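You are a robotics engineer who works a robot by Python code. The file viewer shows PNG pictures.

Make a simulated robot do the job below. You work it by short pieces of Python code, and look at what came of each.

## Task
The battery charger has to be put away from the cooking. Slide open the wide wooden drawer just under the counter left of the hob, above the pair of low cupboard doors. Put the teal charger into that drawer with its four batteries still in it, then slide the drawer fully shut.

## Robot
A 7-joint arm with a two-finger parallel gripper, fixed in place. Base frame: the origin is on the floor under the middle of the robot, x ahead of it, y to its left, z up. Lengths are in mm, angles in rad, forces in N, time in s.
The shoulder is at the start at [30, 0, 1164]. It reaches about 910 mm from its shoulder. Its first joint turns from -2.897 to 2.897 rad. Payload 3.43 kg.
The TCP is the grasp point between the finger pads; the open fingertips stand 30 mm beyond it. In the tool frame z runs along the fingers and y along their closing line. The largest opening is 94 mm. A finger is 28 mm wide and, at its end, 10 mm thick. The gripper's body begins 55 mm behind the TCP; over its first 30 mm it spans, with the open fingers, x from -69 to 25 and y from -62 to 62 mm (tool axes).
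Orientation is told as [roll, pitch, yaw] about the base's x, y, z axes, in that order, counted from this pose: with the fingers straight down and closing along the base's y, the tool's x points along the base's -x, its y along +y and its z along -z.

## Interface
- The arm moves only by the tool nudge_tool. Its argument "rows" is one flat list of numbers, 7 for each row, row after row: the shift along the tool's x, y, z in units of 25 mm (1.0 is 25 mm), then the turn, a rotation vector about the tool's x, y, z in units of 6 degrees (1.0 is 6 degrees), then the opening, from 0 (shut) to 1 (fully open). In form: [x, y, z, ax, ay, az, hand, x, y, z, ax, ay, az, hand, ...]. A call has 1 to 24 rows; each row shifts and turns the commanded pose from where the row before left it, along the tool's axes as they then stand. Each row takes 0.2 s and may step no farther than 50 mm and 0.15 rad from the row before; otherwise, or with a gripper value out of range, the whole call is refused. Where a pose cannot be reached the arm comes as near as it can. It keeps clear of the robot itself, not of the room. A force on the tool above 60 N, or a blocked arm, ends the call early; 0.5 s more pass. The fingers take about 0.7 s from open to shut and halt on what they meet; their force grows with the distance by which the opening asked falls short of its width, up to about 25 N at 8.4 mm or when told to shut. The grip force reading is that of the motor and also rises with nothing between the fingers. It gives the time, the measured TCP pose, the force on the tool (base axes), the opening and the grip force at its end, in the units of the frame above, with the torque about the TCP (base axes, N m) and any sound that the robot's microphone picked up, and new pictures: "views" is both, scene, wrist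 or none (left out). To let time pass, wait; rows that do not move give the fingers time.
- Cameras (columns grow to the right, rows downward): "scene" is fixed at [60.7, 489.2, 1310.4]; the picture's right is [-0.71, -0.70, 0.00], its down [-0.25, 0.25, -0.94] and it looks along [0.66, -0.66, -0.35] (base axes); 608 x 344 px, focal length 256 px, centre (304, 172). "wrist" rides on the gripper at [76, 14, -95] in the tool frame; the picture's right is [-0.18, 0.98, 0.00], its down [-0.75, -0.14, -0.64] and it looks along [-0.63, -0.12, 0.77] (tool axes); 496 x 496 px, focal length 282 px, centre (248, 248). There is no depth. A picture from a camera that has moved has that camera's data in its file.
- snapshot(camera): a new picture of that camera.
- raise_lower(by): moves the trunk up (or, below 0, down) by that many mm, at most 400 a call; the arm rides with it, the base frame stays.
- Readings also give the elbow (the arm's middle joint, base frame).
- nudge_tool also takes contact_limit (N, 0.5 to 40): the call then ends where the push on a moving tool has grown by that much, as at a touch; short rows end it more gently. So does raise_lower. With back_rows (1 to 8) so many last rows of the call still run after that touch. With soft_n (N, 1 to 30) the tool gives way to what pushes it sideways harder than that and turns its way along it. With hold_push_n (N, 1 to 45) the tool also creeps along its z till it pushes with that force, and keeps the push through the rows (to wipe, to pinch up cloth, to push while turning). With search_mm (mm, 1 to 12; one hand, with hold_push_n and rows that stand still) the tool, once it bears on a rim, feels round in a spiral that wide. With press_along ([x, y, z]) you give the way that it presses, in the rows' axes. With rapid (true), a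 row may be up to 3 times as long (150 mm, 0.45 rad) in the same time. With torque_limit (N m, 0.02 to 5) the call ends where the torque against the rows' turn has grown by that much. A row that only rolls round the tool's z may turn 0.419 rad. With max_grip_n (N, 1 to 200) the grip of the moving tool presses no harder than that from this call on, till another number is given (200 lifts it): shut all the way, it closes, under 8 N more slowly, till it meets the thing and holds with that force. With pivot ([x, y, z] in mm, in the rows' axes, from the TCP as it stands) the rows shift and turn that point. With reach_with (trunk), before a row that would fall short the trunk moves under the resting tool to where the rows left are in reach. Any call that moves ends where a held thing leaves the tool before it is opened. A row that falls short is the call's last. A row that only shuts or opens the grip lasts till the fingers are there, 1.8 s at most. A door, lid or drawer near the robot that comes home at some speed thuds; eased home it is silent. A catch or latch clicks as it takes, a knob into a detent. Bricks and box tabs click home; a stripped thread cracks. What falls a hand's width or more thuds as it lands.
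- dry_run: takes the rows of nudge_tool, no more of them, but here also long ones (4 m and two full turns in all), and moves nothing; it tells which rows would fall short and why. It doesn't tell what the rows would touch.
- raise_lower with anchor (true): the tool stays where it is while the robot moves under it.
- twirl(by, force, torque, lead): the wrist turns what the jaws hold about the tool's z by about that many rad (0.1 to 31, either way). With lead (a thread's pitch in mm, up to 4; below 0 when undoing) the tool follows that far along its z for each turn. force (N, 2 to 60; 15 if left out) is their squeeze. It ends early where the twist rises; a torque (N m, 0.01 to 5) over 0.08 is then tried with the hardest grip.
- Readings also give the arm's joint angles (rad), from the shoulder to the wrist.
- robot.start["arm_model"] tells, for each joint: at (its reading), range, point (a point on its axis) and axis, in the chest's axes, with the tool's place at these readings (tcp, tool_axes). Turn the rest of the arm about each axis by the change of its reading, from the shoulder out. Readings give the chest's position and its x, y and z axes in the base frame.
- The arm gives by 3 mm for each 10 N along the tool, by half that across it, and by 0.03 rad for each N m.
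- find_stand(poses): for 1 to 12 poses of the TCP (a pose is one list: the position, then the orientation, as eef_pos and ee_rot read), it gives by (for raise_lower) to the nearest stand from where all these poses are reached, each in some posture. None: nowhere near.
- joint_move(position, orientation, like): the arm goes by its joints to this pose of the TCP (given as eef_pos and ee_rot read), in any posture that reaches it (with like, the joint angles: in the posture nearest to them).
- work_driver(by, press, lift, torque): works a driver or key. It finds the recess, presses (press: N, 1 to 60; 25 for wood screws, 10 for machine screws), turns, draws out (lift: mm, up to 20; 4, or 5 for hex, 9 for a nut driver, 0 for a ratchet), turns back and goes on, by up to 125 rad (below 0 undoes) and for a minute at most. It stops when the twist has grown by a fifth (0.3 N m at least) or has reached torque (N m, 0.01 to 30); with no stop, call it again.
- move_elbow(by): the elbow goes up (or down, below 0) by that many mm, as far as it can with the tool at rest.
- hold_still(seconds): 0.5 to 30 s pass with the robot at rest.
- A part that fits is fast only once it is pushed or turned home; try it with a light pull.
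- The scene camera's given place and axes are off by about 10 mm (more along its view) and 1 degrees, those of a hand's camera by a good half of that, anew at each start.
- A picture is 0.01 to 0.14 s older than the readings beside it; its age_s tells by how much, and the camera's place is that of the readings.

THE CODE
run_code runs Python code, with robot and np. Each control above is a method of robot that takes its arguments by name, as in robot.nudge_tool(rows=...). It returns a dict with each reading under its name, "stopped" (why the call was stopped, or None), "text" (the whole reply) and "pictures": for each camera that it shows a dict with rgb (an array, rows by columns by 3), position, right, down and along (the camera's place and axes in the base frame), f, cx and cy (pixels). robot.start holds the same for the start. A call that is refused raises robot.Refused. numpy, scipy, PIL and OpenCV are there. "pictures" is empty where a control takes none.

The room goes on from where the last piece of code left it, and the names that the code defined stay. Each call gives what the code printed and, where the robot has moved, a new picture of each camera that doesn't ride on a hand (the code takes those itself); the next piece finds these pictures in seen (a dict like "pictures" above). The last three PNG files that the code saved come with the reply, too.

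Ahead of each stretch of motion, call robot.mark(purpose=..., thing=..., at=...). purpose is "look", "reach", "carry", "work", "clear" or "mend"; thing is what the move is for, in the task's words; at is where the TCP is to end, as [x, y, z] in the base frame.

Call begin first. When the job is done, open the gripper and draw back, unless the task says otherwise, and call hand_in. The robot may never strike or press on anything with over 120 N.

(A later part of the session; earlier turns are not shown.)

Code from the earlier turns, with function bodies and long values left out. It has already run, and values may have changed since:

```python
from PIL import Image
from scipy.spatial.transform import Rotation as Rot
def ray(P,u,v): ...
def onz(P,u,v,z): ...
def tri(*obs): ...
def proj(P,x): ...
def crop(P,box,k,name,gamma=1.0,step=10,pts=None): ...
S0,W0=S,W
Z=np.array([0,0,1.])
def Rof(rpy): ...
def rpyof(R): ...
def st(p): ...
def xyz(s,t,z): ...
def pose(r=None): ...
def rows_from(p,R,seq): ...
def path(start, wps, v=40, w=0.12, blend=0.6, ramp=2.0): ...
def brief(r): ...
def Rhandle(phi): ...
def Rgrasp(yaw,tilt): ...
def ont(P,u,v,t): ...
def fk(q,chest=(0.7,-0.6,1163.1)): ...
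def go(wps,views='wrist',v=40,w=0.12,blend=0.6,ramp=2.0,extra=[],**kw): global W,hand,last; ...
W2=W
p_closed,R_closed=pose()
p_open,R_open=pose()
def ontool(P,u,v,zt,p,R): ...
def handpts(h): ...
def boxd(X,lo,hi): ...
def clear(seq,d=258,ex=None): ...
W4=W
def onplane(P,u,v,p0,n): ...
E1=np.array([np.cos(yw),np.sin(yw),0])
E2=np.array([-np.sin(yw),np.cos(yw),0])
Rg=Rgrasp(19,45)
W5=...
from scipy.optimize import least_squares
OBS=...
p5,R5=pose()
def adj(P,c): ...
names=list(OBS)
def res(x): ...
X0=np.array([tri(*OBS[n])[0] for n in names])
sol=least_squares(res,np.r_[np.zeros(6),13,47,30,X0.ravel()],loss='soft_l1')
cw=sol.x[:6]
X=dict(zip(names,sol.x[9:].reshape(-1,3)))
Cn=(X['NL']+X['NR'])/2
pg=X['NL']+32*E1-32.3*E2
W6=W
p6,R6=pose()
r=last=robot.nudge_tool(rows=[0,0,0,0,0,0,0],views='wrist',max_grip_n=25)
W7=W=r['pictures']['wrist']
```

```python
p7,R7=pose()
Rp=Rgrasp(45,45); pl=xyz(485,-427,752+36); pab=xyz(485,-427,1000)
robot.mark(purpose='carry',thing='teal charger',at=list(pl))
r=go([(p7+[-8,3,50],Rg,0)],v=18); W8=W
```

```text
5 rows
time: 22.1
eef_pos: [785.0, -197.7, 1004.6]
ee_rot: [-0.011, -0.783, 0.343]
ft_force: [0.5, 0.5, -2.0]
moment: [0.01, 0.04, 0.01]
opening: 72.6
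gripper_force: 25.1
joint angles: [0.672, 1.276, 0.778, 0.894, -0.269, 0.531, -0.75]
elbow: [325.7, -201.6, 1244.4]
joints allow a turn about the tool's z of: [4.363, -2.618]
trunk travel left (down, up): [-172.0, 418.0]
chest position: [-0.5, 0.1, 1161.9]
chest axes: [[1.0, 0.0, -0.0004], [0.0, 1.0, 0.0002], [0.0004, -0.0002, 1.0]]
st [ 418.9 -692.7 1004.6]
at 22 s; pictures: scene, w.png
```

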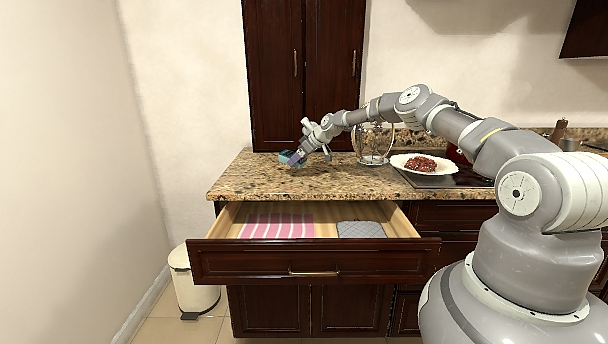

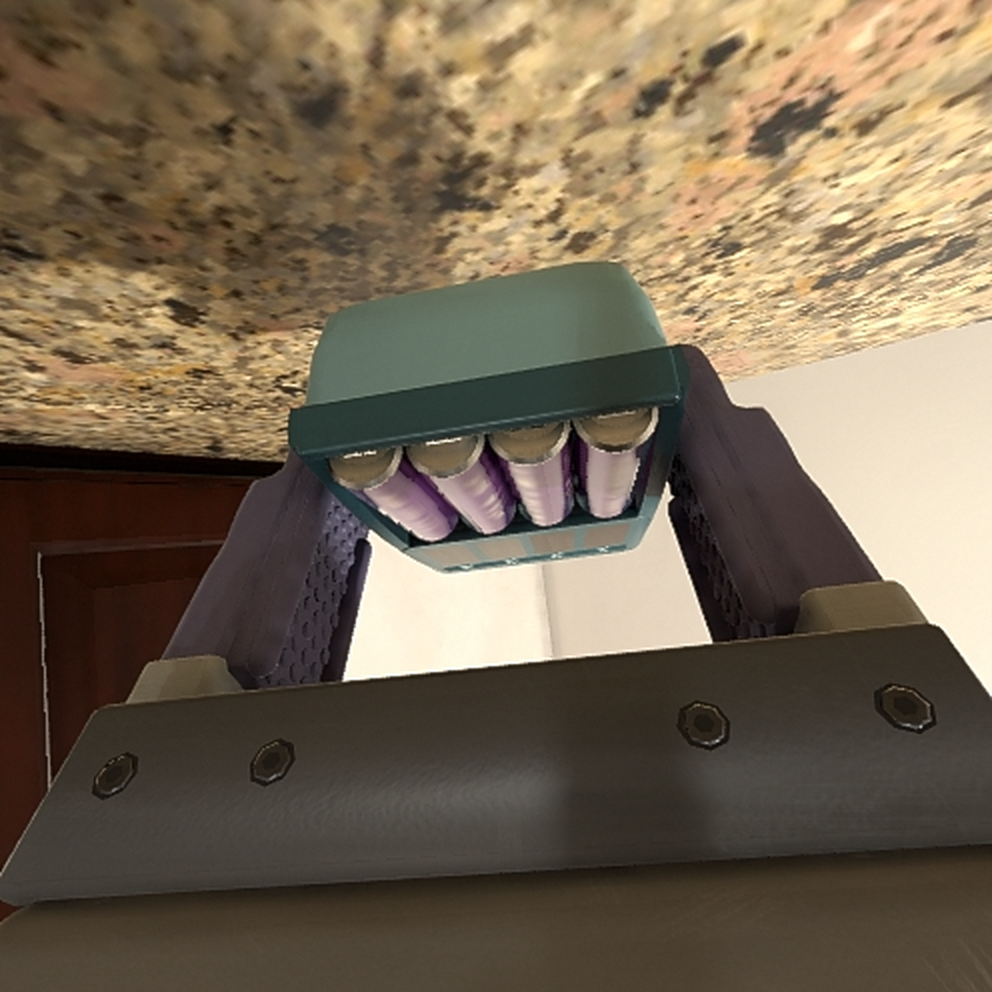

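```python
W4c=adj(W4,cw)
for z in (745,755):
    print(z,[(n,st(onz(W4c,u/2,v/2,z))[:2]) for n,u,v in [('towFR',598,22),('towF',615,290),('towFL',652,447),('wallb2',700,474)]])
print('inner wall top',[ (z,st(onz(W4c,375,20,z)),st(onz(W4c,371,160,z))) for z in (830,850)])
print('front top',[st(onz(W4c,u/2,v/2,880)) for u,v in [(840,10),(910,10),(800,380),(835,380)]])
print('counter edge',[st(onz(W4c,u/2,v/2,895)) for u,v in [(22,0),(140,153),(310,390),(495,645)]])
print('handle',st(onz(W4c,474,50,790)))
p,R=pose()
CH=np.array([Rg.T@(f*E1+y*E2+u*Z) for f in(-34,70) for y in(-37,37) for u in(-36,18)])
pl=xyz(485,-432,788)
wp=[(xyz(482,-432,995),Rp,0),(xyz(485,-432,825),Rp,0)]
seq=path((p,R,0),wp,v=30,w=.08,blend=1.0,ramp=3); clear([(a,b,.78) for a,b,c in seq],ex=CH)
print(robot.dry_run(rows=rows_from(p,R,seq+[(pl-[0,0,15],Rp,0)]))['text'])
```

```text
745 [('towFR', array([ 357. , -392.8])), ('towF', array([ 494.6, -405. ])), ('towFL', array([ 647.4, -396.3])), ('wallb2', array([ 685.6, -359.6]))]
755 [('towFR', array([ 354.7, -391.4])), ('towF', array([ 488.1, -403.2])), ('towFL', array([ 636.2, -394.8])), ('wallb2', array([ 673.3, -359.3]))]
inner wall top [(830, array([ 354.9, -334.2,  830. ]), array([ 465.5, -334.4,  830. ])), (850, array([ 348.8, -335.4,  850. ]), array([ 450.2, -335.6,  850. ]))]
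front top [array([ 338.9, -317. ,  880. ]), array([ 343. , -301.8,  880. ]), array([ 460.3, -315.2,  880. ]), array([ 461.9, -302.7,  880. ])]
counter edge [array([ 275.8, -528. ,  895. ]), array([ 317.5, -526.2,  895. ]), array([ 425.3, -528.3,  895. ]), array([ 729.9, -532.2,  895. ])]
handle [ 405.  -260.7  790. ]
[ 420.1 -688.  1004.4] {'front': 297, 'bar': 358, 'counter': 52} minz 968.0
[ 423.5 -673.9 1003.9] {'front': 287, 'bar': 349, 'counter': 51} minz 967.0
[ 429.2 -650.1 1003. ] {'front': 270, 'bar': 333, 'counter': 51} minz 967.0
[ 436.  -621.9 1002. ] {'front': 250, 'bar': 315, 'counter': 50} minz 966.0
[ 443.  -593.4 1000.9] {'front': 230, 'bar': 298, 'counter': 49} minz 965.0
[ 449.9 -564.8  999.9] {'front': 211, 'bar': 282, 'counter': 48} minz 964.0
[ 456.7 -536.7  998.9] {'front': 193, 'bar': 262, 'counter': 47} minz 963.0
[ 463.6 -508.2  997.8] {'front': 172, 'bar': 241, 'counter': 46} minz 962.0
[ 470.4 -480.2  996.1] {'front': 146, 'bar': 221, 'counter': 44} minz 960.0
[ 476.3 -455.8  991.3] {'front': 124, 'bar': 203, 'counter': 51} minz 955.0
[ 480.5 -439.6  978. ] {'front': 102, 'bar': 183, 'counter': 52} minz 942.0
[ 482.4 -433.4  955.3] {'front': 84, 'bar': 162, 'counter': 48} minz 919.0
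[ 483.2 -432.1  927.1] {'front': 71, 'bar': 141, 'counter': 40} minz 891.0
[ 483.7 -432.   898.3] {'front': 65, 'bar': 123, 'counter': 24} minz 862.0
[ 484.2 -432.   868.9] {'front': 57, 'bar': 110, 'counter': 24} minz 833.0
[ 484.7 -432.   844.3] {'front': 56, 'bar': 102, 'counter': 24} minz 808.0
[ 484.9 -432.   829.8] {'front': 56, 'bar': 95, 'counter': 24} minz 794.0
[ 485. -432.  825.] {'front': 56, 'bar': 93, 'counter': 24} minz 789.0
every row is in reach
at 22 s; pictures: scene
```

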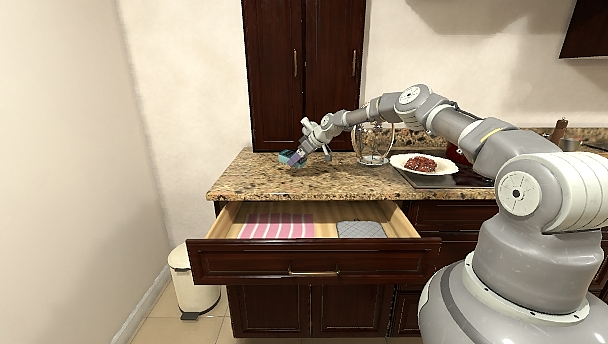

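```python
pl=xyz(485,-436,788)
robot.mark(purpose='carry',thing='teal charger',at=list(pl))
wp=[(xyz(482,-433,995),Rp,0),(xyz(485,-436,832),Rp,0)]
r=go(wp,v=30,w=.08,blend=1.0,ramp=3); W9=W
S2=robot.snapshot(camera='scene')['pictures']['scene']; crop(S2,(220,100,420,260),6,'a.png',0.8)
```

```text
18 rows
time: 26.2
eef_pos: [652.1, 32.4, 833.7]
ee_rot: [0.0, -0.785, 0.782]
ft_force: [0.0, -0.7, -2.2]
moment: [-0.05, 0.02, 0.04]
opening: 72.6
gripper_force: 25.0
joint angles: [0.674, 1.4, 0.808, 1.541, -0.415, 0.075, -0.953]
elbow: [332.9, -205.8, 1199.5]
joints allow a turn about the tool's z of: [5.585, -2.793]
trunk travel left (down, up): [-172.0, 418.0]
chest position: [-0.5, 0.2, 1161.9]
chest axes: [[1.0, 0.0, -0.0005], [0.0, 1.0, 0.0001], [0.0005, -0.0001, 1.0]]
st [ 486.3 -435.7  833.7]
at 26 s; pictures: scene, w.png, a.png
```

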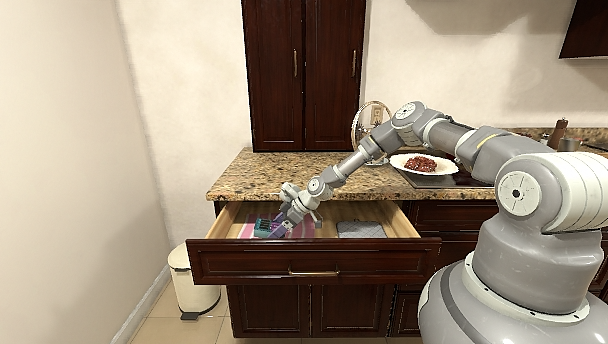

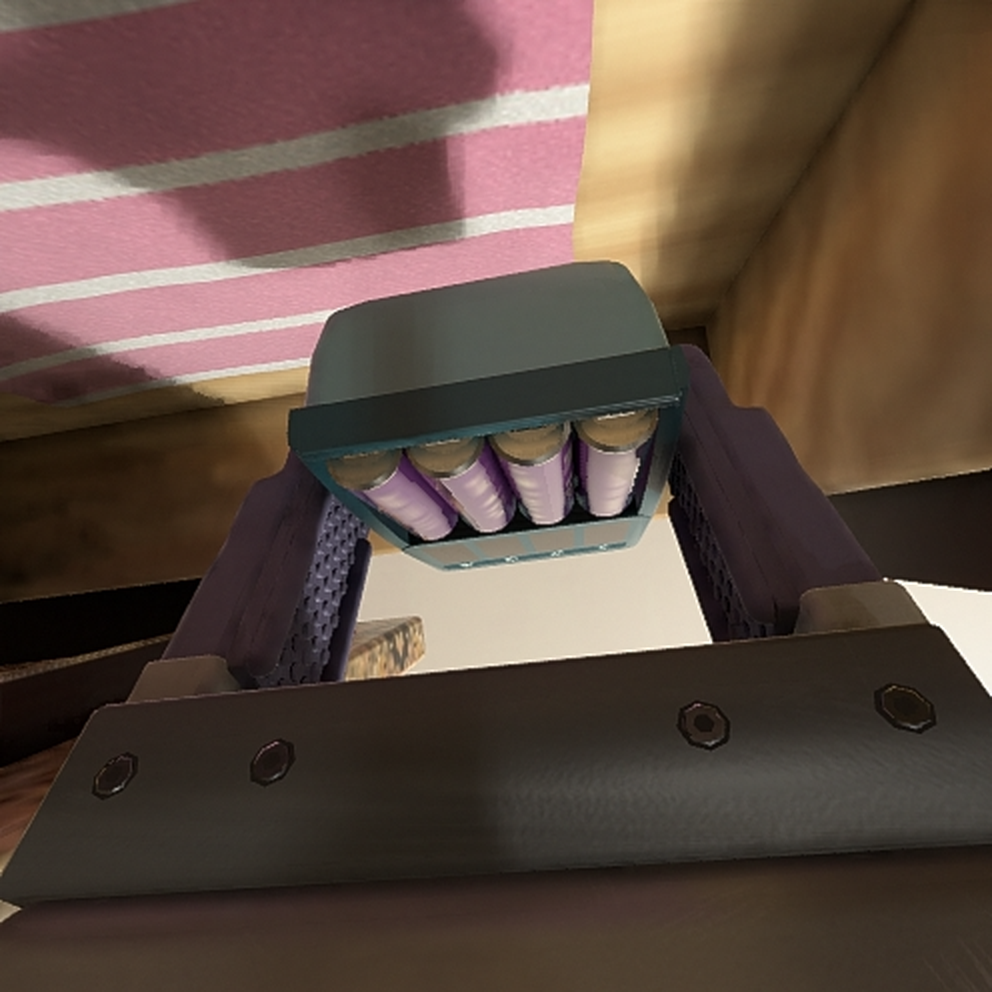

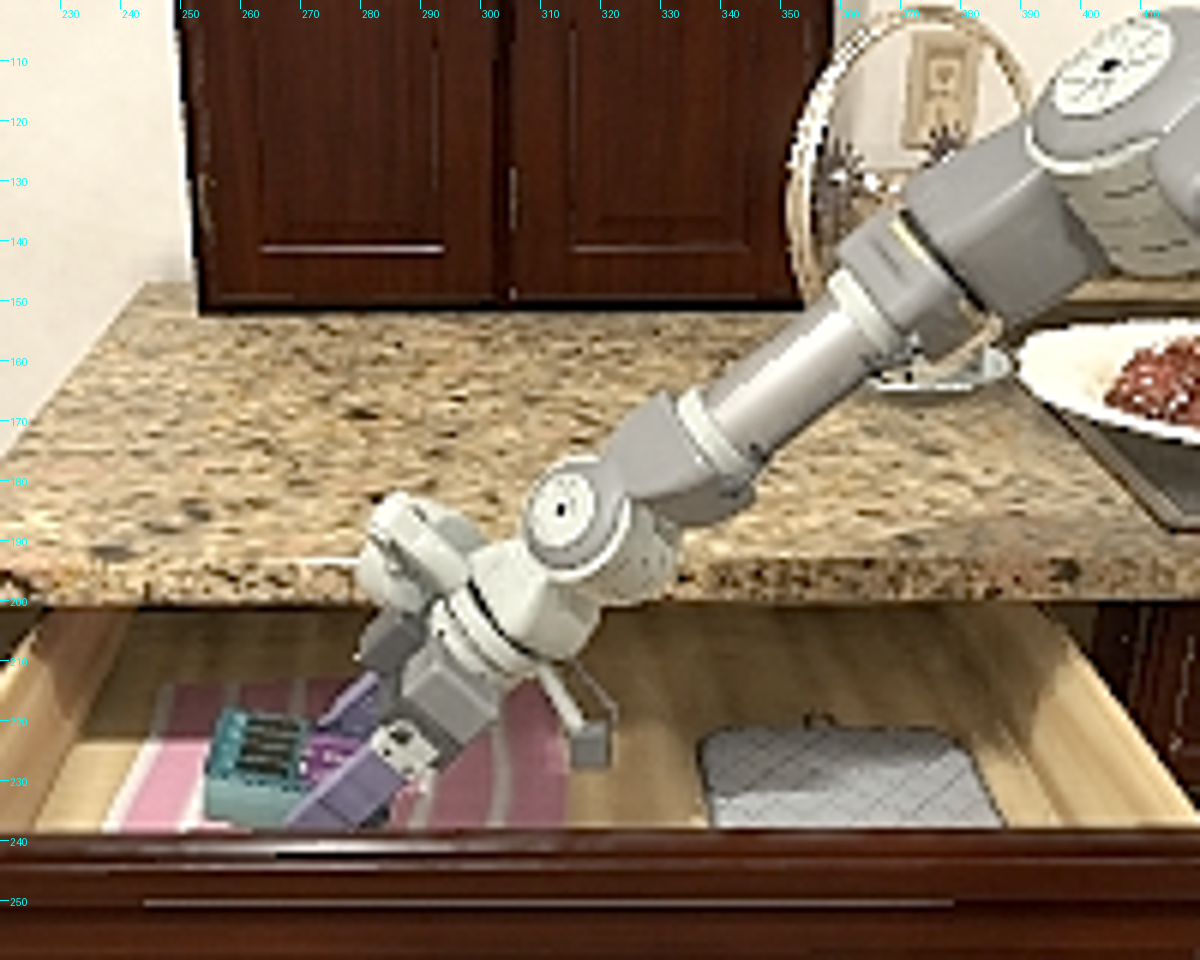

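```python
for a,b in [((588,100),(619,293)),((574,213),(624,353))]:
    x,e=tri((adj(W9,cw),a[0]/2,a[1]/2),(W4c,b[0]/2,b[1]/2)); print(st(x),e); zt=x[2]
assert 735<zt<770
pl=xyz(485,-437,zt+36)
robot.mark(purpose='carry',thing='teal charger',at=list(pl))
p,R=pose()
zs=[*np.linspace(p[2],pl[2]+6,9)[1:],*np.arange(pl[2]+4,pl[2]-11,-2)]
seq=[(p+(pl-p)*min(1,(i+1)/6)*[1,1,0]+[0,0,z-p[2]],Rp,0) for i,z in enumerate(zs)]
r=last=robot.nudge_tool(rows=rows_from(p,R,seq),contact_limit=3,views='wrist'); print(r['text'],st(r['eef_pos']))
W10=W=r['pictures']['wrist']; Image.fromarray(W['rgb']).resize((992,992),Image.LANCZOS).save('w.png')
```

```text
[ 502.9 -403.7  735.4] [0.8, 0.8]
[ 553.5 -406.8  734.6] [1.1, 1.1]
Traceback (most recent call last):
  File "code26", line 4, in <module>
    assert 735<zt<770
           ^^^^^^^^^^
AssertionError
at 26 s; pictures: none, as the robot has not moved
```

```python
pl=xyz(486,-437,735+36)
robot.mark(purpose='carry',thing='teal charger',at=list(pl))
p,R=pose()
zs=[*np.linspace(p[2],pl[2]+8,12)[1:],*np.arange(pl[2]+5.5,pl[2]-11,-2.5)]
seq=[(p+(pl-p)*min(1,(i+1)/6)*[1,1,0]+[0,0,z-p[2]],Rp,0) for i,z in enumerate(zs)]
r=last=robot.nudge_tool(rows=rows_from(p,R,seq),contact_limit=3,views='wrist'); print(r['text'],st(r['eef_pos']))
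W10=W=r['pictures']['wrist']; Image.fromarray(W['rgb']).resize((992,992),Image.LANCZOS).save('w.png')
```

```text
time: 29.9
eef_pos: [652.5, 31.9, 771.6]
ee_rot: [0.0, -0.786, 0.78]
ft_force: [0.7, -0.1, -0.7]
moment: [-0.01, 0.01, 0.01]
opening: 72.6
gripper_force: 25.2
joint angles: [0.665, 1.557, 0.812, 1.428, -0.468, 0.072, -1.009]
elbow: [330.7, -201.3, 1142.7]
joints allow a turn about the tool's z of: [5.585, -2.618]
trunk travel left (down, up): [-172.0, 418.0]
chest position: [-0.6, 0.2, 1161.8]
chest axes: [[1.0, 0.0, -0.0003], [0.0, 1.0, 0.0001], [0.0003, -0.0001, 1.0]]
stopped in row 16: the force on the tool changed by as much as was asked; the commanded pose now lies on the row's line, as far along as the tool got [ 486.2 -436.3  771.6]
at 30 s; pictures: scene, w.png
```

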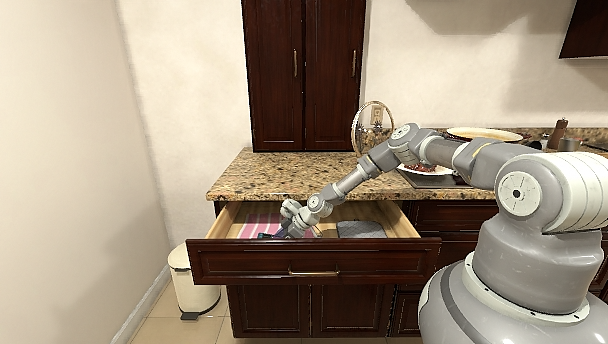

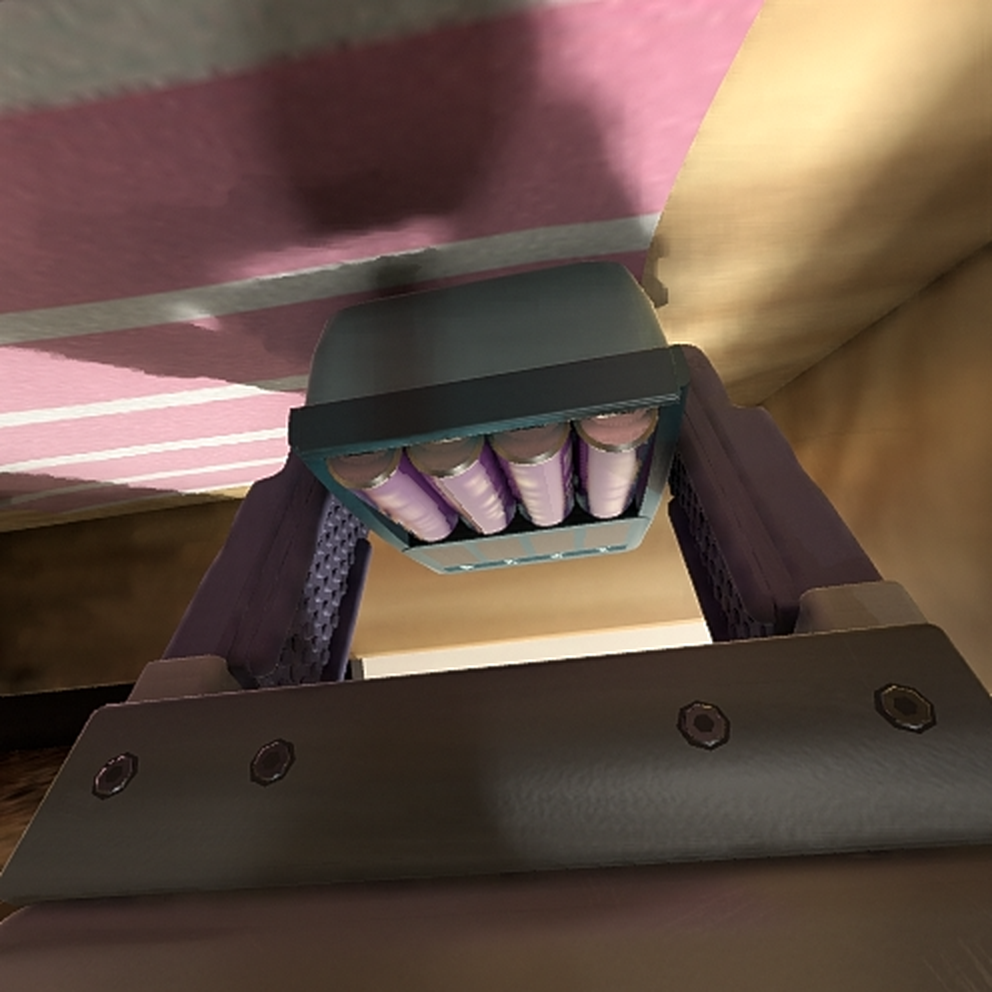

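```python
p,R=pose()
pu=xyz(390,-412,955); Ru=Rof([-0.15,-0.35,0.78])
wp=[(xyz(452,-434,825),Rp,1),(xyz(415,-428,905),Rof([0,-0.55,0.785]),1),(pu,Ru,.7)]
seq=path((p,R,1),wp,v=30,w=.1); clear(seq)
d=robot.dry_run(rows=rows_from(p,R,seq))['text'];print(d)
assert 'every row' in d
robot.mark(purpose='clear',thing='teal charger',at=list(pu))
last=robot.nudge_tool(rows=[0,0,0,0,0,0,1],views='wrist',max_grip_n=200); hand=1; brief(last)
Image.fromarray(last['pictures']['wrist']['rgb']).save('a.png')
assert last['opening']>88
r=go(wp,v=30,w=.1); W11=W
```

```text
[ 482.4 -436.   777.5] {'front': 53, 'bar': 75, 'counter': 20} minz 746.0
[ 470.9 -435.3  795.5] {'front': 52, 'bar': 77, 'counter': 21} minz 764.0
[ 456.1 -434.1  819.7] {'front': 51, 'bar': 80, 'counter': 21} minz 788.0
[ 443.  -432.5  844.8] {'front': 50, 'bar': 84, 'counter': 23} minz 813.0
[ 431.  -430.6  870.5] {'front': 50, 'bar': 92, 'counter': 25} minz 838.0
[ 419.4 -428.2  895.2] {'front': 51, 'bar': 103, 'counter': 30} minz 862.0
[ 409.  -423.9  916.9] {'front': 54, 'bar': 117, 'counter': 44} minz 882.0
[ 399.4 -418.   936.1] {'front': 61, 'bar': 131, 'counter': 56} minz 899.0
[ 392.3 -413.5  950.3] {'front': 67, 'bar': 142, 'counter': 67} minz 912.0
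[ 390. -412.  955.] {'front': 69, 'bar': 146, 'counter': 70} minz 916.0
every row is in reach
{'stopped': None, 'time': 30.9, 'eef_pos': [652.4, 32.4, 771.5], 'ee_rot': [-0.001, -0.784, 0.791], 'ft_force': [-0.9, -1.0, 0.6], 'moment': [0.03, 0.0, -0.03], 'opening': 93.5, 'gripper_force': 0.0, 'joint angles': [0.667, 1.562, 0.819, 1.424, -0.473, 0.082, -1.016], 'elbow': [335.5, -205.5, 1137.1], 'chest position': [-0.7, 0.2, 1161.9]} st [ 486.5 -435.9  771.5]
10 rows
time: 33.9
eef_pos: [566.0, -20.0, 955.8]
ee_rot: [-0.151, -0.355, 0.777]
ft_force: [0.0, 1.1, 0.0]
moment: [0.0, -0.02, -0.02]
opening: 65.9
gripper_force: 0.1
joint angles: [0.394, 0.738, 0.375, 1.906, -0.309, 0.202, -0.613]
elbow: [286.3, -90.9, 1410.9]
joints allow a turn about the tool's z of: [4.887, -3.142]
trunk travel left (down, up): [-172.0, 418.0]
chest position: [-0.7, 0.3, 1161.9]
chest axes: [[1.0, 0.0, -0.0003], [0.0, 1.0, 0.0], [0.0003, 0.0, 1.0]]
st [ 388.2 -412.3  955.8]
at 34 s; pictures: scene, a.png, w.png
```

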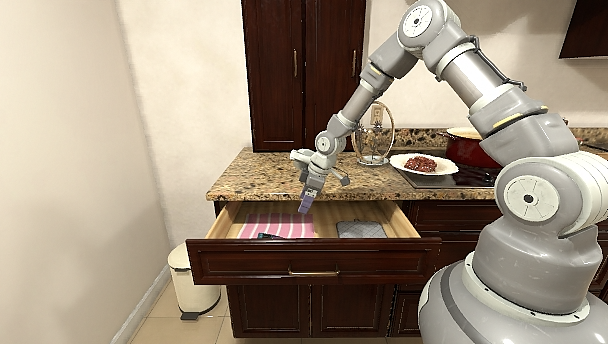

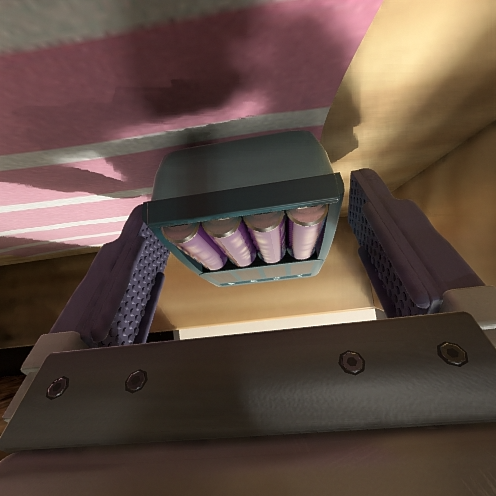

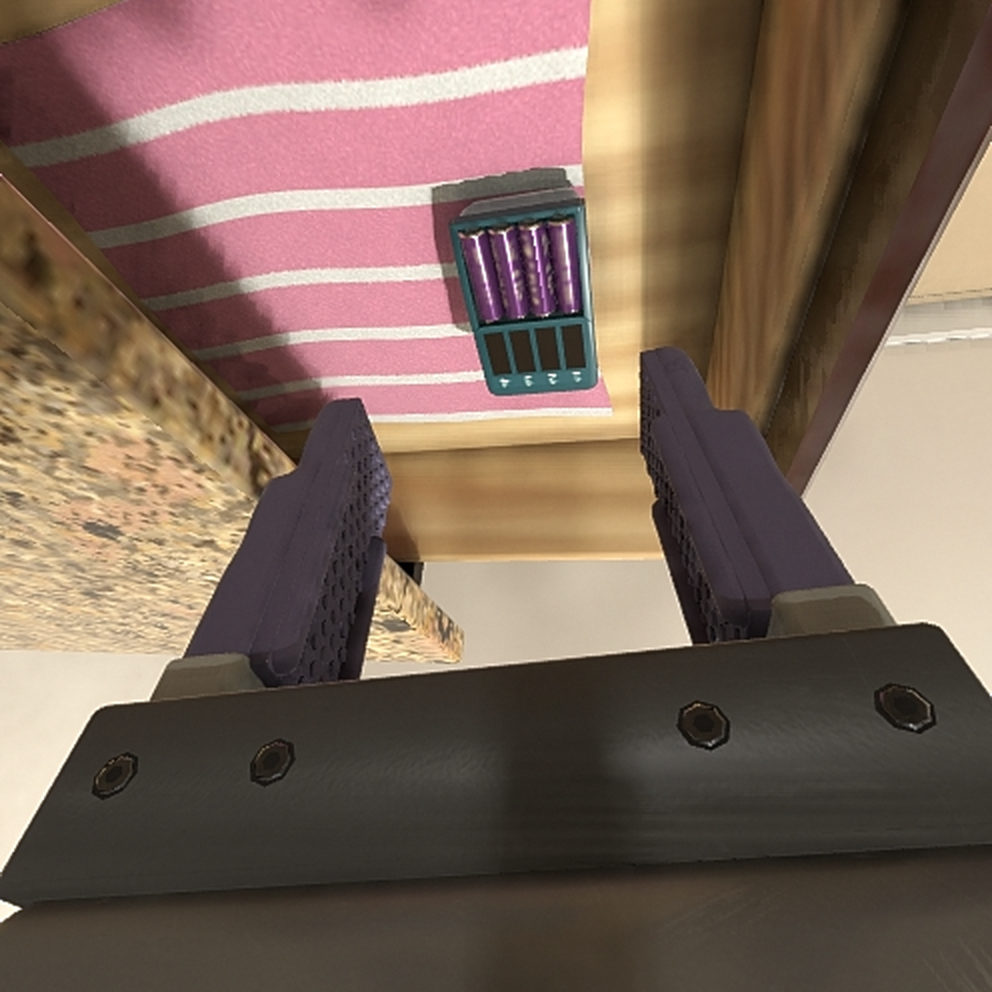

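```python
def simik(q,seq,chest):
    q=np.array(q,float);out=[]
    for pp,Q,h in seq:
        for it in range(30):
            x,Rr,pts=fk(q,chest); e=np.r_[(pp-x)/1000,Rot.from_matrix(Q@Rr.T).as_rotvec()]
            J=np.zeros((6,7))
            for j in range(7):
                q2=q.copy();q2[j]+=1e-4;x2,R2,_=fk(q2,chest);J[:,j]=np.r_[(x2-x)/1000,Rot.from_matrix(R2@Rr.T).as_rotvec()]/1e-4
            q+=0.3*J.T@np.linalg.solve(J@J.T+1e-5*np.eye(6),e)
        out.append((q.copy(),pts[3],pts[5]))
    return out
p,R=pose()
go_=p_open.copy(); go_[2]=796.4
Rh2=Rof([-1.047,0.003,0.785])
wp=[(xyz(372,-310,957),Rof([-0.5,-0.17,0.78]),.5),(xyz(364,-222,930),Rof([-0.85,-0.04,0.78]),.4),(go_-52*Rh2[:,2],Rh2,.4)]
seq=path((p,R,hand),wp,v=35,blend=.6); clear(seq)
for q,e,w_ in simik(last['joint angles'],seq+path((wp[-1][0],Rh2,0),[(go_,Rh2,0),(p_closed,Rh2,0)]),last['chest position']): print(q.round(2),st(e),st(w_))
print(robot.dry_run(rows=rows_from(p,R,seq+[(go_,Rh2,.4),(p_closed,Rh2,0)]))['text'])
S3=seen['scene']; print('handle now',st(onz(adj(W11,cw),496,62,880)))
```

```text
[ 387.1 -404.9  955.9] {'front': 65, 'bar': 143, 'counter': 78} minz 916.0
[ 383.5 -382.7  956.1] {'front': 50, 'bar': 133, 'counter': 100} minz 915.0
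[ 378.8 -353.   956.5] {'front': 34, 'bar': 123, 'counter': 131} minz 913.0
[ 374.3 -323.6  956.1] {'front': 30, 'bar': 117, 'counter': 162} minz 912.0
[ 370.8 -295.4  951.9] {'front': 26, 'bar': 111, 'counter': 191} minz 907.0
[ 368.2 -268.3  944.2] {'front': 31, 'bar': 104, 'counter': 218} minz 900.0
[ 365.8 -242.4  935.1] {'front': 44, 'bar': 97, 'counter': 244} minz 892.0
[ 363.9 -223.6  917.6] {'front': 43, 'bar': 84, 'counter': 263} minz 876.0
[ 362.7 -215.6  888.1] {'front': 35, 'bar': 60, 'counter': 271} minz 847.0
[ 361.6 -210.3  855.3] {'front': 39, 'bar': 40, 'counter': 277} minz 815.0
[ 360.9 -206.5  830.6] {'front': 43, 'bar': 33, 'counter': 283} minz 791.0
[ 360.6 -205.2  822.4] {'front': 44, 'bar': 31, 'counter': 285} minz 782.0
[ 0.33  0.71  0.31  1.94 -0.31  0.17 -0.58] [ 149.2 -252.7 1413.9] [ 319.5 -368.8 1146. ]
[ 0.1   0.65  0.1   2.03 -0.31  0.08 -0.47] [ 183.5 -211.4 1428.5] [ 324.4 -331.4 1145.6]
[-0.27  0.63 -0.23  2.13 -0.26 -0.01 -0.37] [ 229.3 -146.5 1435.2] [ 331.2 -282.  1142.8]
[-0.63  0.67 -0.52  2.21 -0.15 -0.07 -0.31] [ 267.   -76.  1427.2] [ 338.2 -233.4 1136.6]
[-0.93  0.77 -0.73  2.27 -0.04 -0.09 -0.26] [ 295.    -4.6 1404.1] [ 344.6 -186.6 1123.6]
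[-1.16  0.9  -0.85  2.3   0.07 -0.08 -0.19] [ 310.9   66.4 1367.9] [ 350.1 -141.6 1104.3]
[-1.36  1.05 -0.92  2.31  0.17 -0.04 -0.12] [ 311.7  132.7 1323.4] [ 355.   -99.7 1081.8]
[-1.48  1.2  -0.94  2.29  0.24  0.02 -0.05] [ 305.6  181.3 1273.1] [ 358.2  -68.3 1051.3]
[-1.55  1.35 -0.92  2.25  0.3   0.05  0.01] [ 301.3  207.8 1219.9] [ 359.3  -51.7 1011.2]
[-1.6   1.5  -0.89  2.18  0.36  0.09  0.08] [ 291.3  226.4 1165.7] [359.8 -39.3 968.3]
[-1.65  1.61 -0.88  2.12  0.4   0.14  0.13] [ 278.6  237.1 1125.6] [360.  -30.5 935.8]
[-1.66  1.64 -0.88  2.1   0.41  0.16  0.15] [ 273.5  239.9 1112.5] [360.  -27.7 924.9]
[-1.64  1.65 -0.87  2.09  0.41  0.15  0.15] [ 279.1  233.4 1107.7] [360.1 -36.  920.3]
[-1.56  1.69 -0.87  2.06  0.4   0.1   0.14] [ 295.2  212.4 1094.3] [360.2 -61.8 907.7]
[-1.46  1.72 -0.88  2.02  0.39  0.03  0.12] [ 316.3  181.3 1084.2] [360.4 -98.5 899.8]
[-1.35  1.73 -0.9   1.99  0.36 -0.03  0.09] [ 336.3  146.8 1080.9] [ 360.8 -137.   898.9]
[-1.24  1.74 -0.92  1.94  0.33 -0.08  0.06] [ 352.6  110.2 1078.7] [ 361.1 -175.8  898.8]
[-1.13  1.75 -0.95  1.89  0.3  -0.12  0.04] [ 364.5   72.9 1077.1] [ 361.5 -214.2  898.8]
[-1.02  1.75 -0.97  1.82  0.26 -0.14  0.02] [ 372.4   34.6 1076. ] [ 361.9 -253.   898.7]
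[-0.92  1.76 -1.    1.74  0.23 -0.15 -0.01] [ 376.1   -3.8 1075.1] [ 362.2 -291.8  898.7]
[-0.84  1.76 -1.02  1.67  0.21 -0.15 -0.02] [ 376.1  -32.6 1074.5] [ 362.5 -320.9  898.6]
[-0.81  1.76 -1.02  1.65  0.2  -0.15 -0.03] [ 375.6  -42.1 1074.3] [ 362.6 -330.5  898.6]
every row is in reach
handle now [ 371.2 -310.2  880. ]
at 34 s; pictures: scene
```

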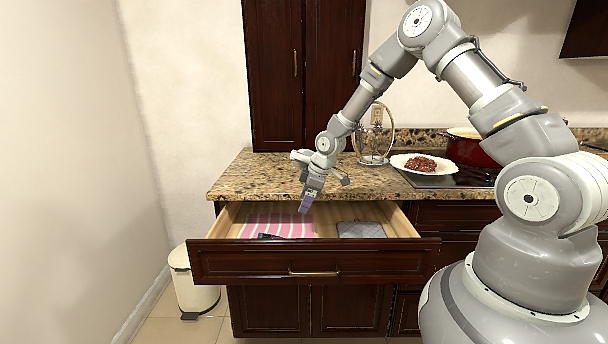

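```python
p,R=pose()
wp=[(xyz(372,-310,965),Rof([-0.5,-0.17,0.78]),.5),(xyz(364,-220,935),Rof([-0.85,-0.04,0.78]),.42),(go_-50*Rh2[:,2],Rh2,.42)]
seq=path((p,R,hand),wp,v=33,w=.11,blend=.6)+path(wp[-1],[(go_,Rh2,.35)],v=22)
robot.mark(purpose='reach',thing='drawer handle',at=list(go_))
r=last=robot.nudge_tool(rows=rows_from(p,R,seq)+[0,0,0,0,0,0,0],views='wrist'); hand=0; print(r['text'],st(r['eef_pos']))
W12=W=r['pictures']['wrist']; Image.fromarray(W['rgb']).resize((992,992),Image.LANCZOS).save('w.png')
```

```text
time: 39.4
eef_pos: [433.5, 73.4, 795.8]
ee_rot: [-1.042, 0.007, 0.781]
ft_force: [-2.5, 0.5, -0.4]
moment: [0.12, 0.15, 0.0]
opening: 10.7
gripper_force: 24.5
joint angles: [-1.527, 1.709, -0.86, 2.033, 0.342, 0.082, 0.199]
elbow: [75.0, 356.1, 1088.4]
joints allow a turn about the tool's z of: [3.665, -4.712]
trunk travel left (down, up): [-172.0, 418.0]
chest position: [-0.7, 0.5, 1161.9]
chest axes: [[1.0, -0.0001, -0.0003], [0.0001, 1.0, -0.0002], [0.0003, 0.0002, 1.0]] [ 359.8 -252.7  795.8]
at 39 s; pictures: scene, w.png
```

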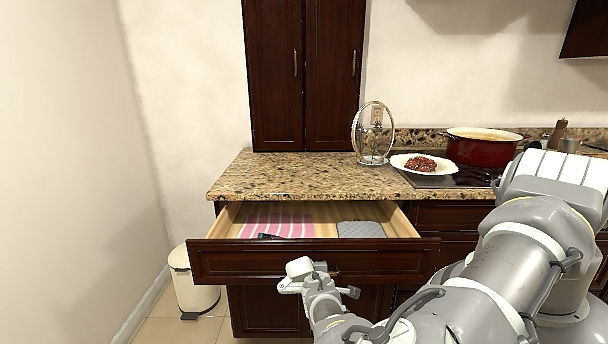

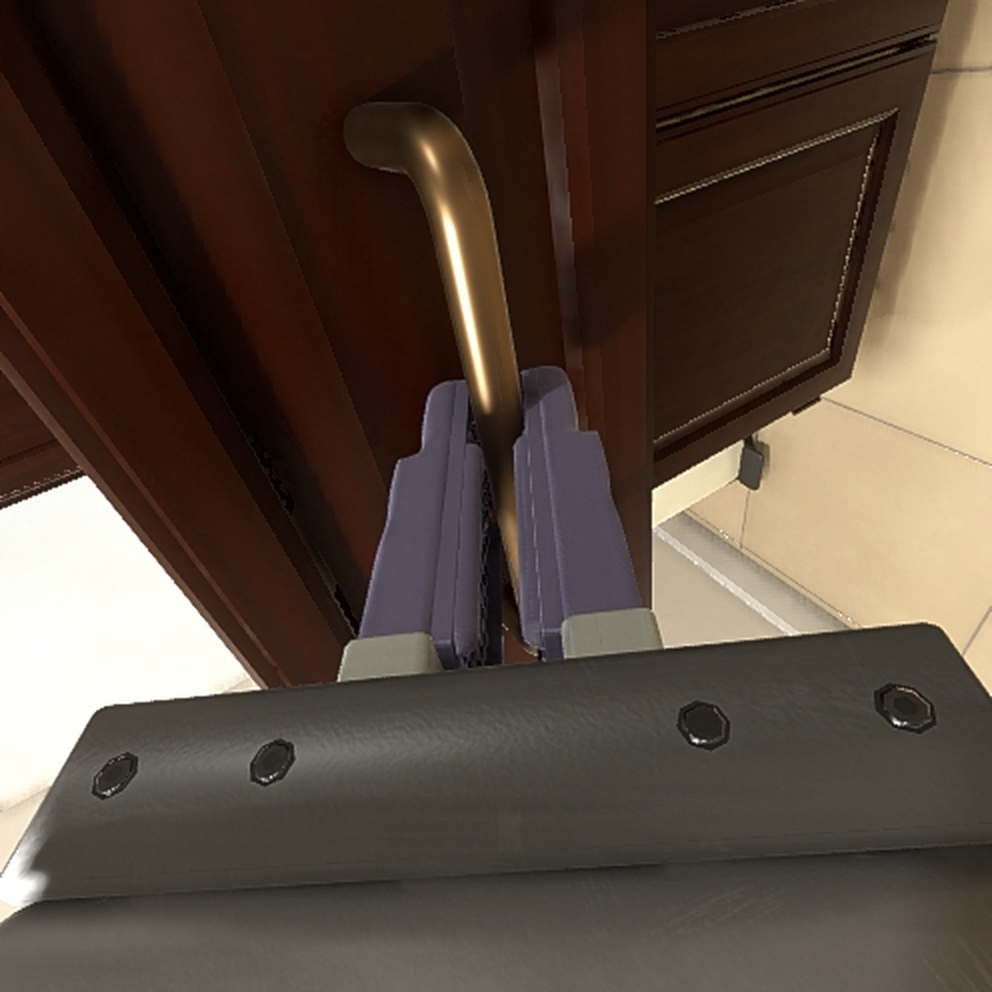

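```python
p,R=pose(); D=(p_open-p_closed)*[1,1,0]; D/=np.linalg.norm(D)
L=(p-p_closed)@D; print(L)
robot.mark(purpose='work',thing='drawer',at=list(p_closed))
r=go([(p-(L-14)*D,R,0)],v=18,ramp=3,soft_n=10,views='none')
assert r['stopped'] is None
p,R=pose(); L=(p-p_closed)@D; print('left',L)
seq=[(p-k*D,R,0) for k in np.linspace(0,L+7,10)[1:]]
r=last=robot.nudge_tool(rows=rows_from(p,R,seq),contact_limit=12,views='wrist'); print(r['text'],st(r['eef_pos']),st(p_closed))
W13=W=r['pictures']['wrist']
Image.fromarray(np.concatenate([W2['rgb'],W13['rgb']],1)).resize((1736,868),Image.LANCZOS).save('w.png')
```

```text
255.3425330373786
17 rows
time: 43.3
eef_pos: [603.5, -94.8, 795.9]
ee_rot: [-1.038, 0.012, 0.777]
ft_force: [-4.8, 1.4, -5.0]
moment: [0.02, 0.09, -0.14]
opening: 10.7
gripper_force: 24.8
joint angles: [-0.853, 1.756, -1.012, 1.688, 0.154, -0.143, 0.037]
elbow: [285.5, 248.1, 1076.8]
joints allow a turn about the tool's z of: [5.76, -4.538]
trunk travel left (down, up): [-172.0, 418.0]
chest position: [-0.4, 0.4, 1161.9]
chest axes: [[1.0, 0.0001, -0.0006], [-0.0001, 1.0, -0.0001], [0.0006, 0.0001, 1.0]]
st [ 362.3 -491.9  795.9]
left 16.195807440948577
time: 45.9
eef_pos: [616.2, -107.4, 795.7]
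ee_rot: [-1.038, 0.01, 0.777]
ft_force: [-5.2, 2.1, 0.2]
moment: [0.04, -0.09, -0.02]
opening: 10.7
gripper_force: 24.7
joint angles: [-0.801, 1.756, -1.019, 1.642, 0.138, -0.14, 0.023]
elbow: [298.8, 232.4, 1077.3]
joints allow a turn about the tool's z of: [5.934, -4.538]
trunk travel left (down, up): [-172.0, 418.0]
chest position: [-0.8, 0.6, 1162.0]
chest axes: [[1.0, -0.0002, -0.0001], [0.0002, 1.0, -0.0003], [0.0001, 0.0003, 1.0]]
heard: thud
stopped in row 9: the force on the tool changed by as much as was asked; the commanded pose now lies on the row's line, as far along as the tool got [ 362.5 -509.8  795.7] [ 363.1 -508.1  796.1]
at 46 s; pictures: scene, w.png
```

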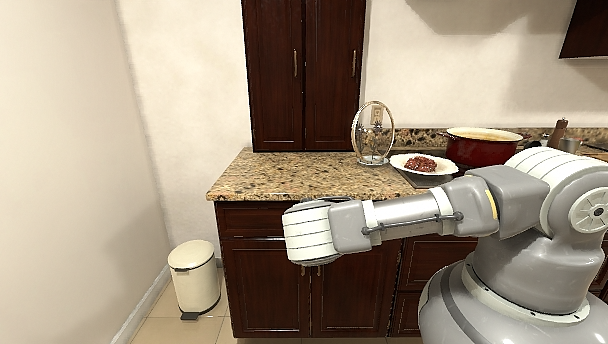

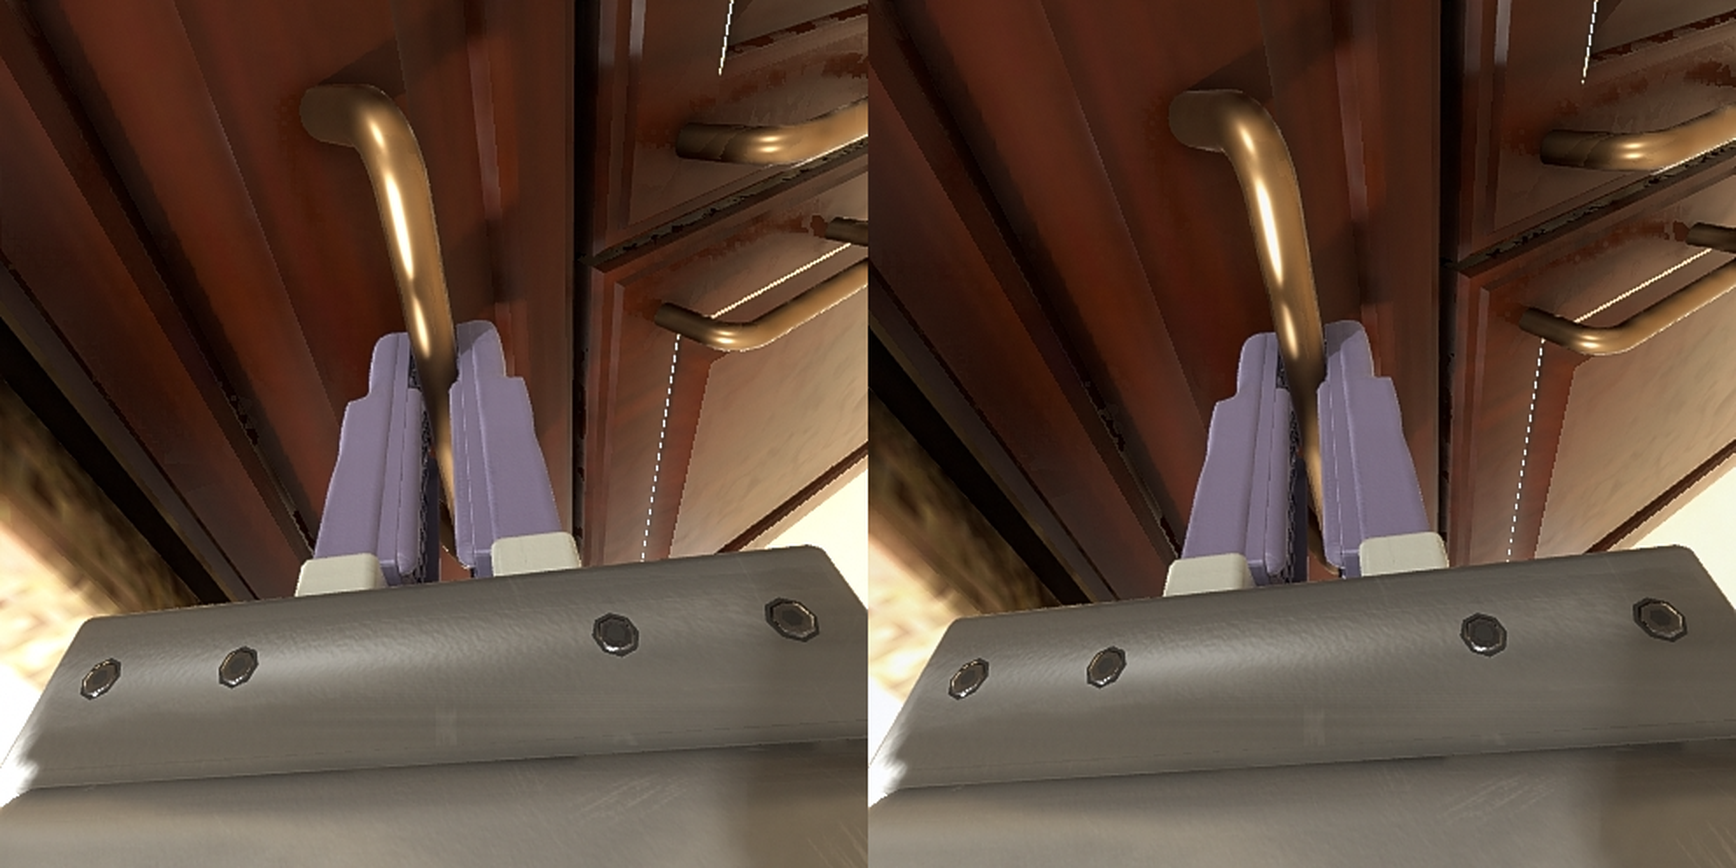

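```python
p,R=pose(); pe=p-150*R[:,2]
robot.mark(purpose='clear',thing='drawer handle',at=list(pe))
last=robot.nudge_tool(rows=[0,0,0,0,0,0,.35]); hand=.35; brief(last)
r=go([(p-40*R[:,2],R,.4),(pe,R,1)],v=30,blend=0); W14=W
S4=robot.snapshot(camera='scene')['pictures']['scene']
Image.fromarray(np.concatenate([S0['rgb'],S4['rgb']],0)).resize((1520,1720),Image.LANCZOS).save('s.png')
crop(adj(W14,cw),(150,0,400,280),4,'a.png',0.7,step=20,pts=[X['hRc'],X['hRf']])
```

```text
{'stopped': None, 'time': 47.5, 'eef_pos': [616.4, -107.2, 795.2], 'ee_rot': [-1.036, 0.009, 0.777], 'ft_force': [0.7, 0.0, -0.4], 'moment': [0.0, -0.01, 0.0], 'opening': 33.0, 'gripper_force': 0.1, 'joint angles': [-0.801, 1.756, -1.019, 1.641, 0.138, -0.14, 0.024], 'elbow': [298.8, 232.4, 1077.3], 'chest position': [-0.7, 0.4, 1161.9]} st [ 362.7 -509.8  795.2]
8 rows
time: 49.7
eef_pos: [524.9, -15.3, 871.3]
ee_rot: [-1.036, 0.006, 0.778]
ft_force: [-0.4, 0.0, -0.6]
moment: [0.01, 0.01, 0.02]
opening: 94.0
gripper_force: 0.0
joint angles: [-1.159, 1.541, -0.991, 2.044, 0.148, -0.129, 0.028]
elbow: [205.1, 320.6, 1154.5]
joints allow a turn about the tool's z of: [5.76, -4.712]
trunk travel left (down, up): [-172.0, 418.0]
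chest position: [-0.8, 0.5, 1161.9]
chest axes: [[1.0, 0.0, -0.0001], [0.0, 1.0, -0.0002], [0.0001, 0.0002, 1.0]]
st [ 362.3 -380.1  871.3]
at 50 s; pictures: scene, w.png, s.png, a.png
```

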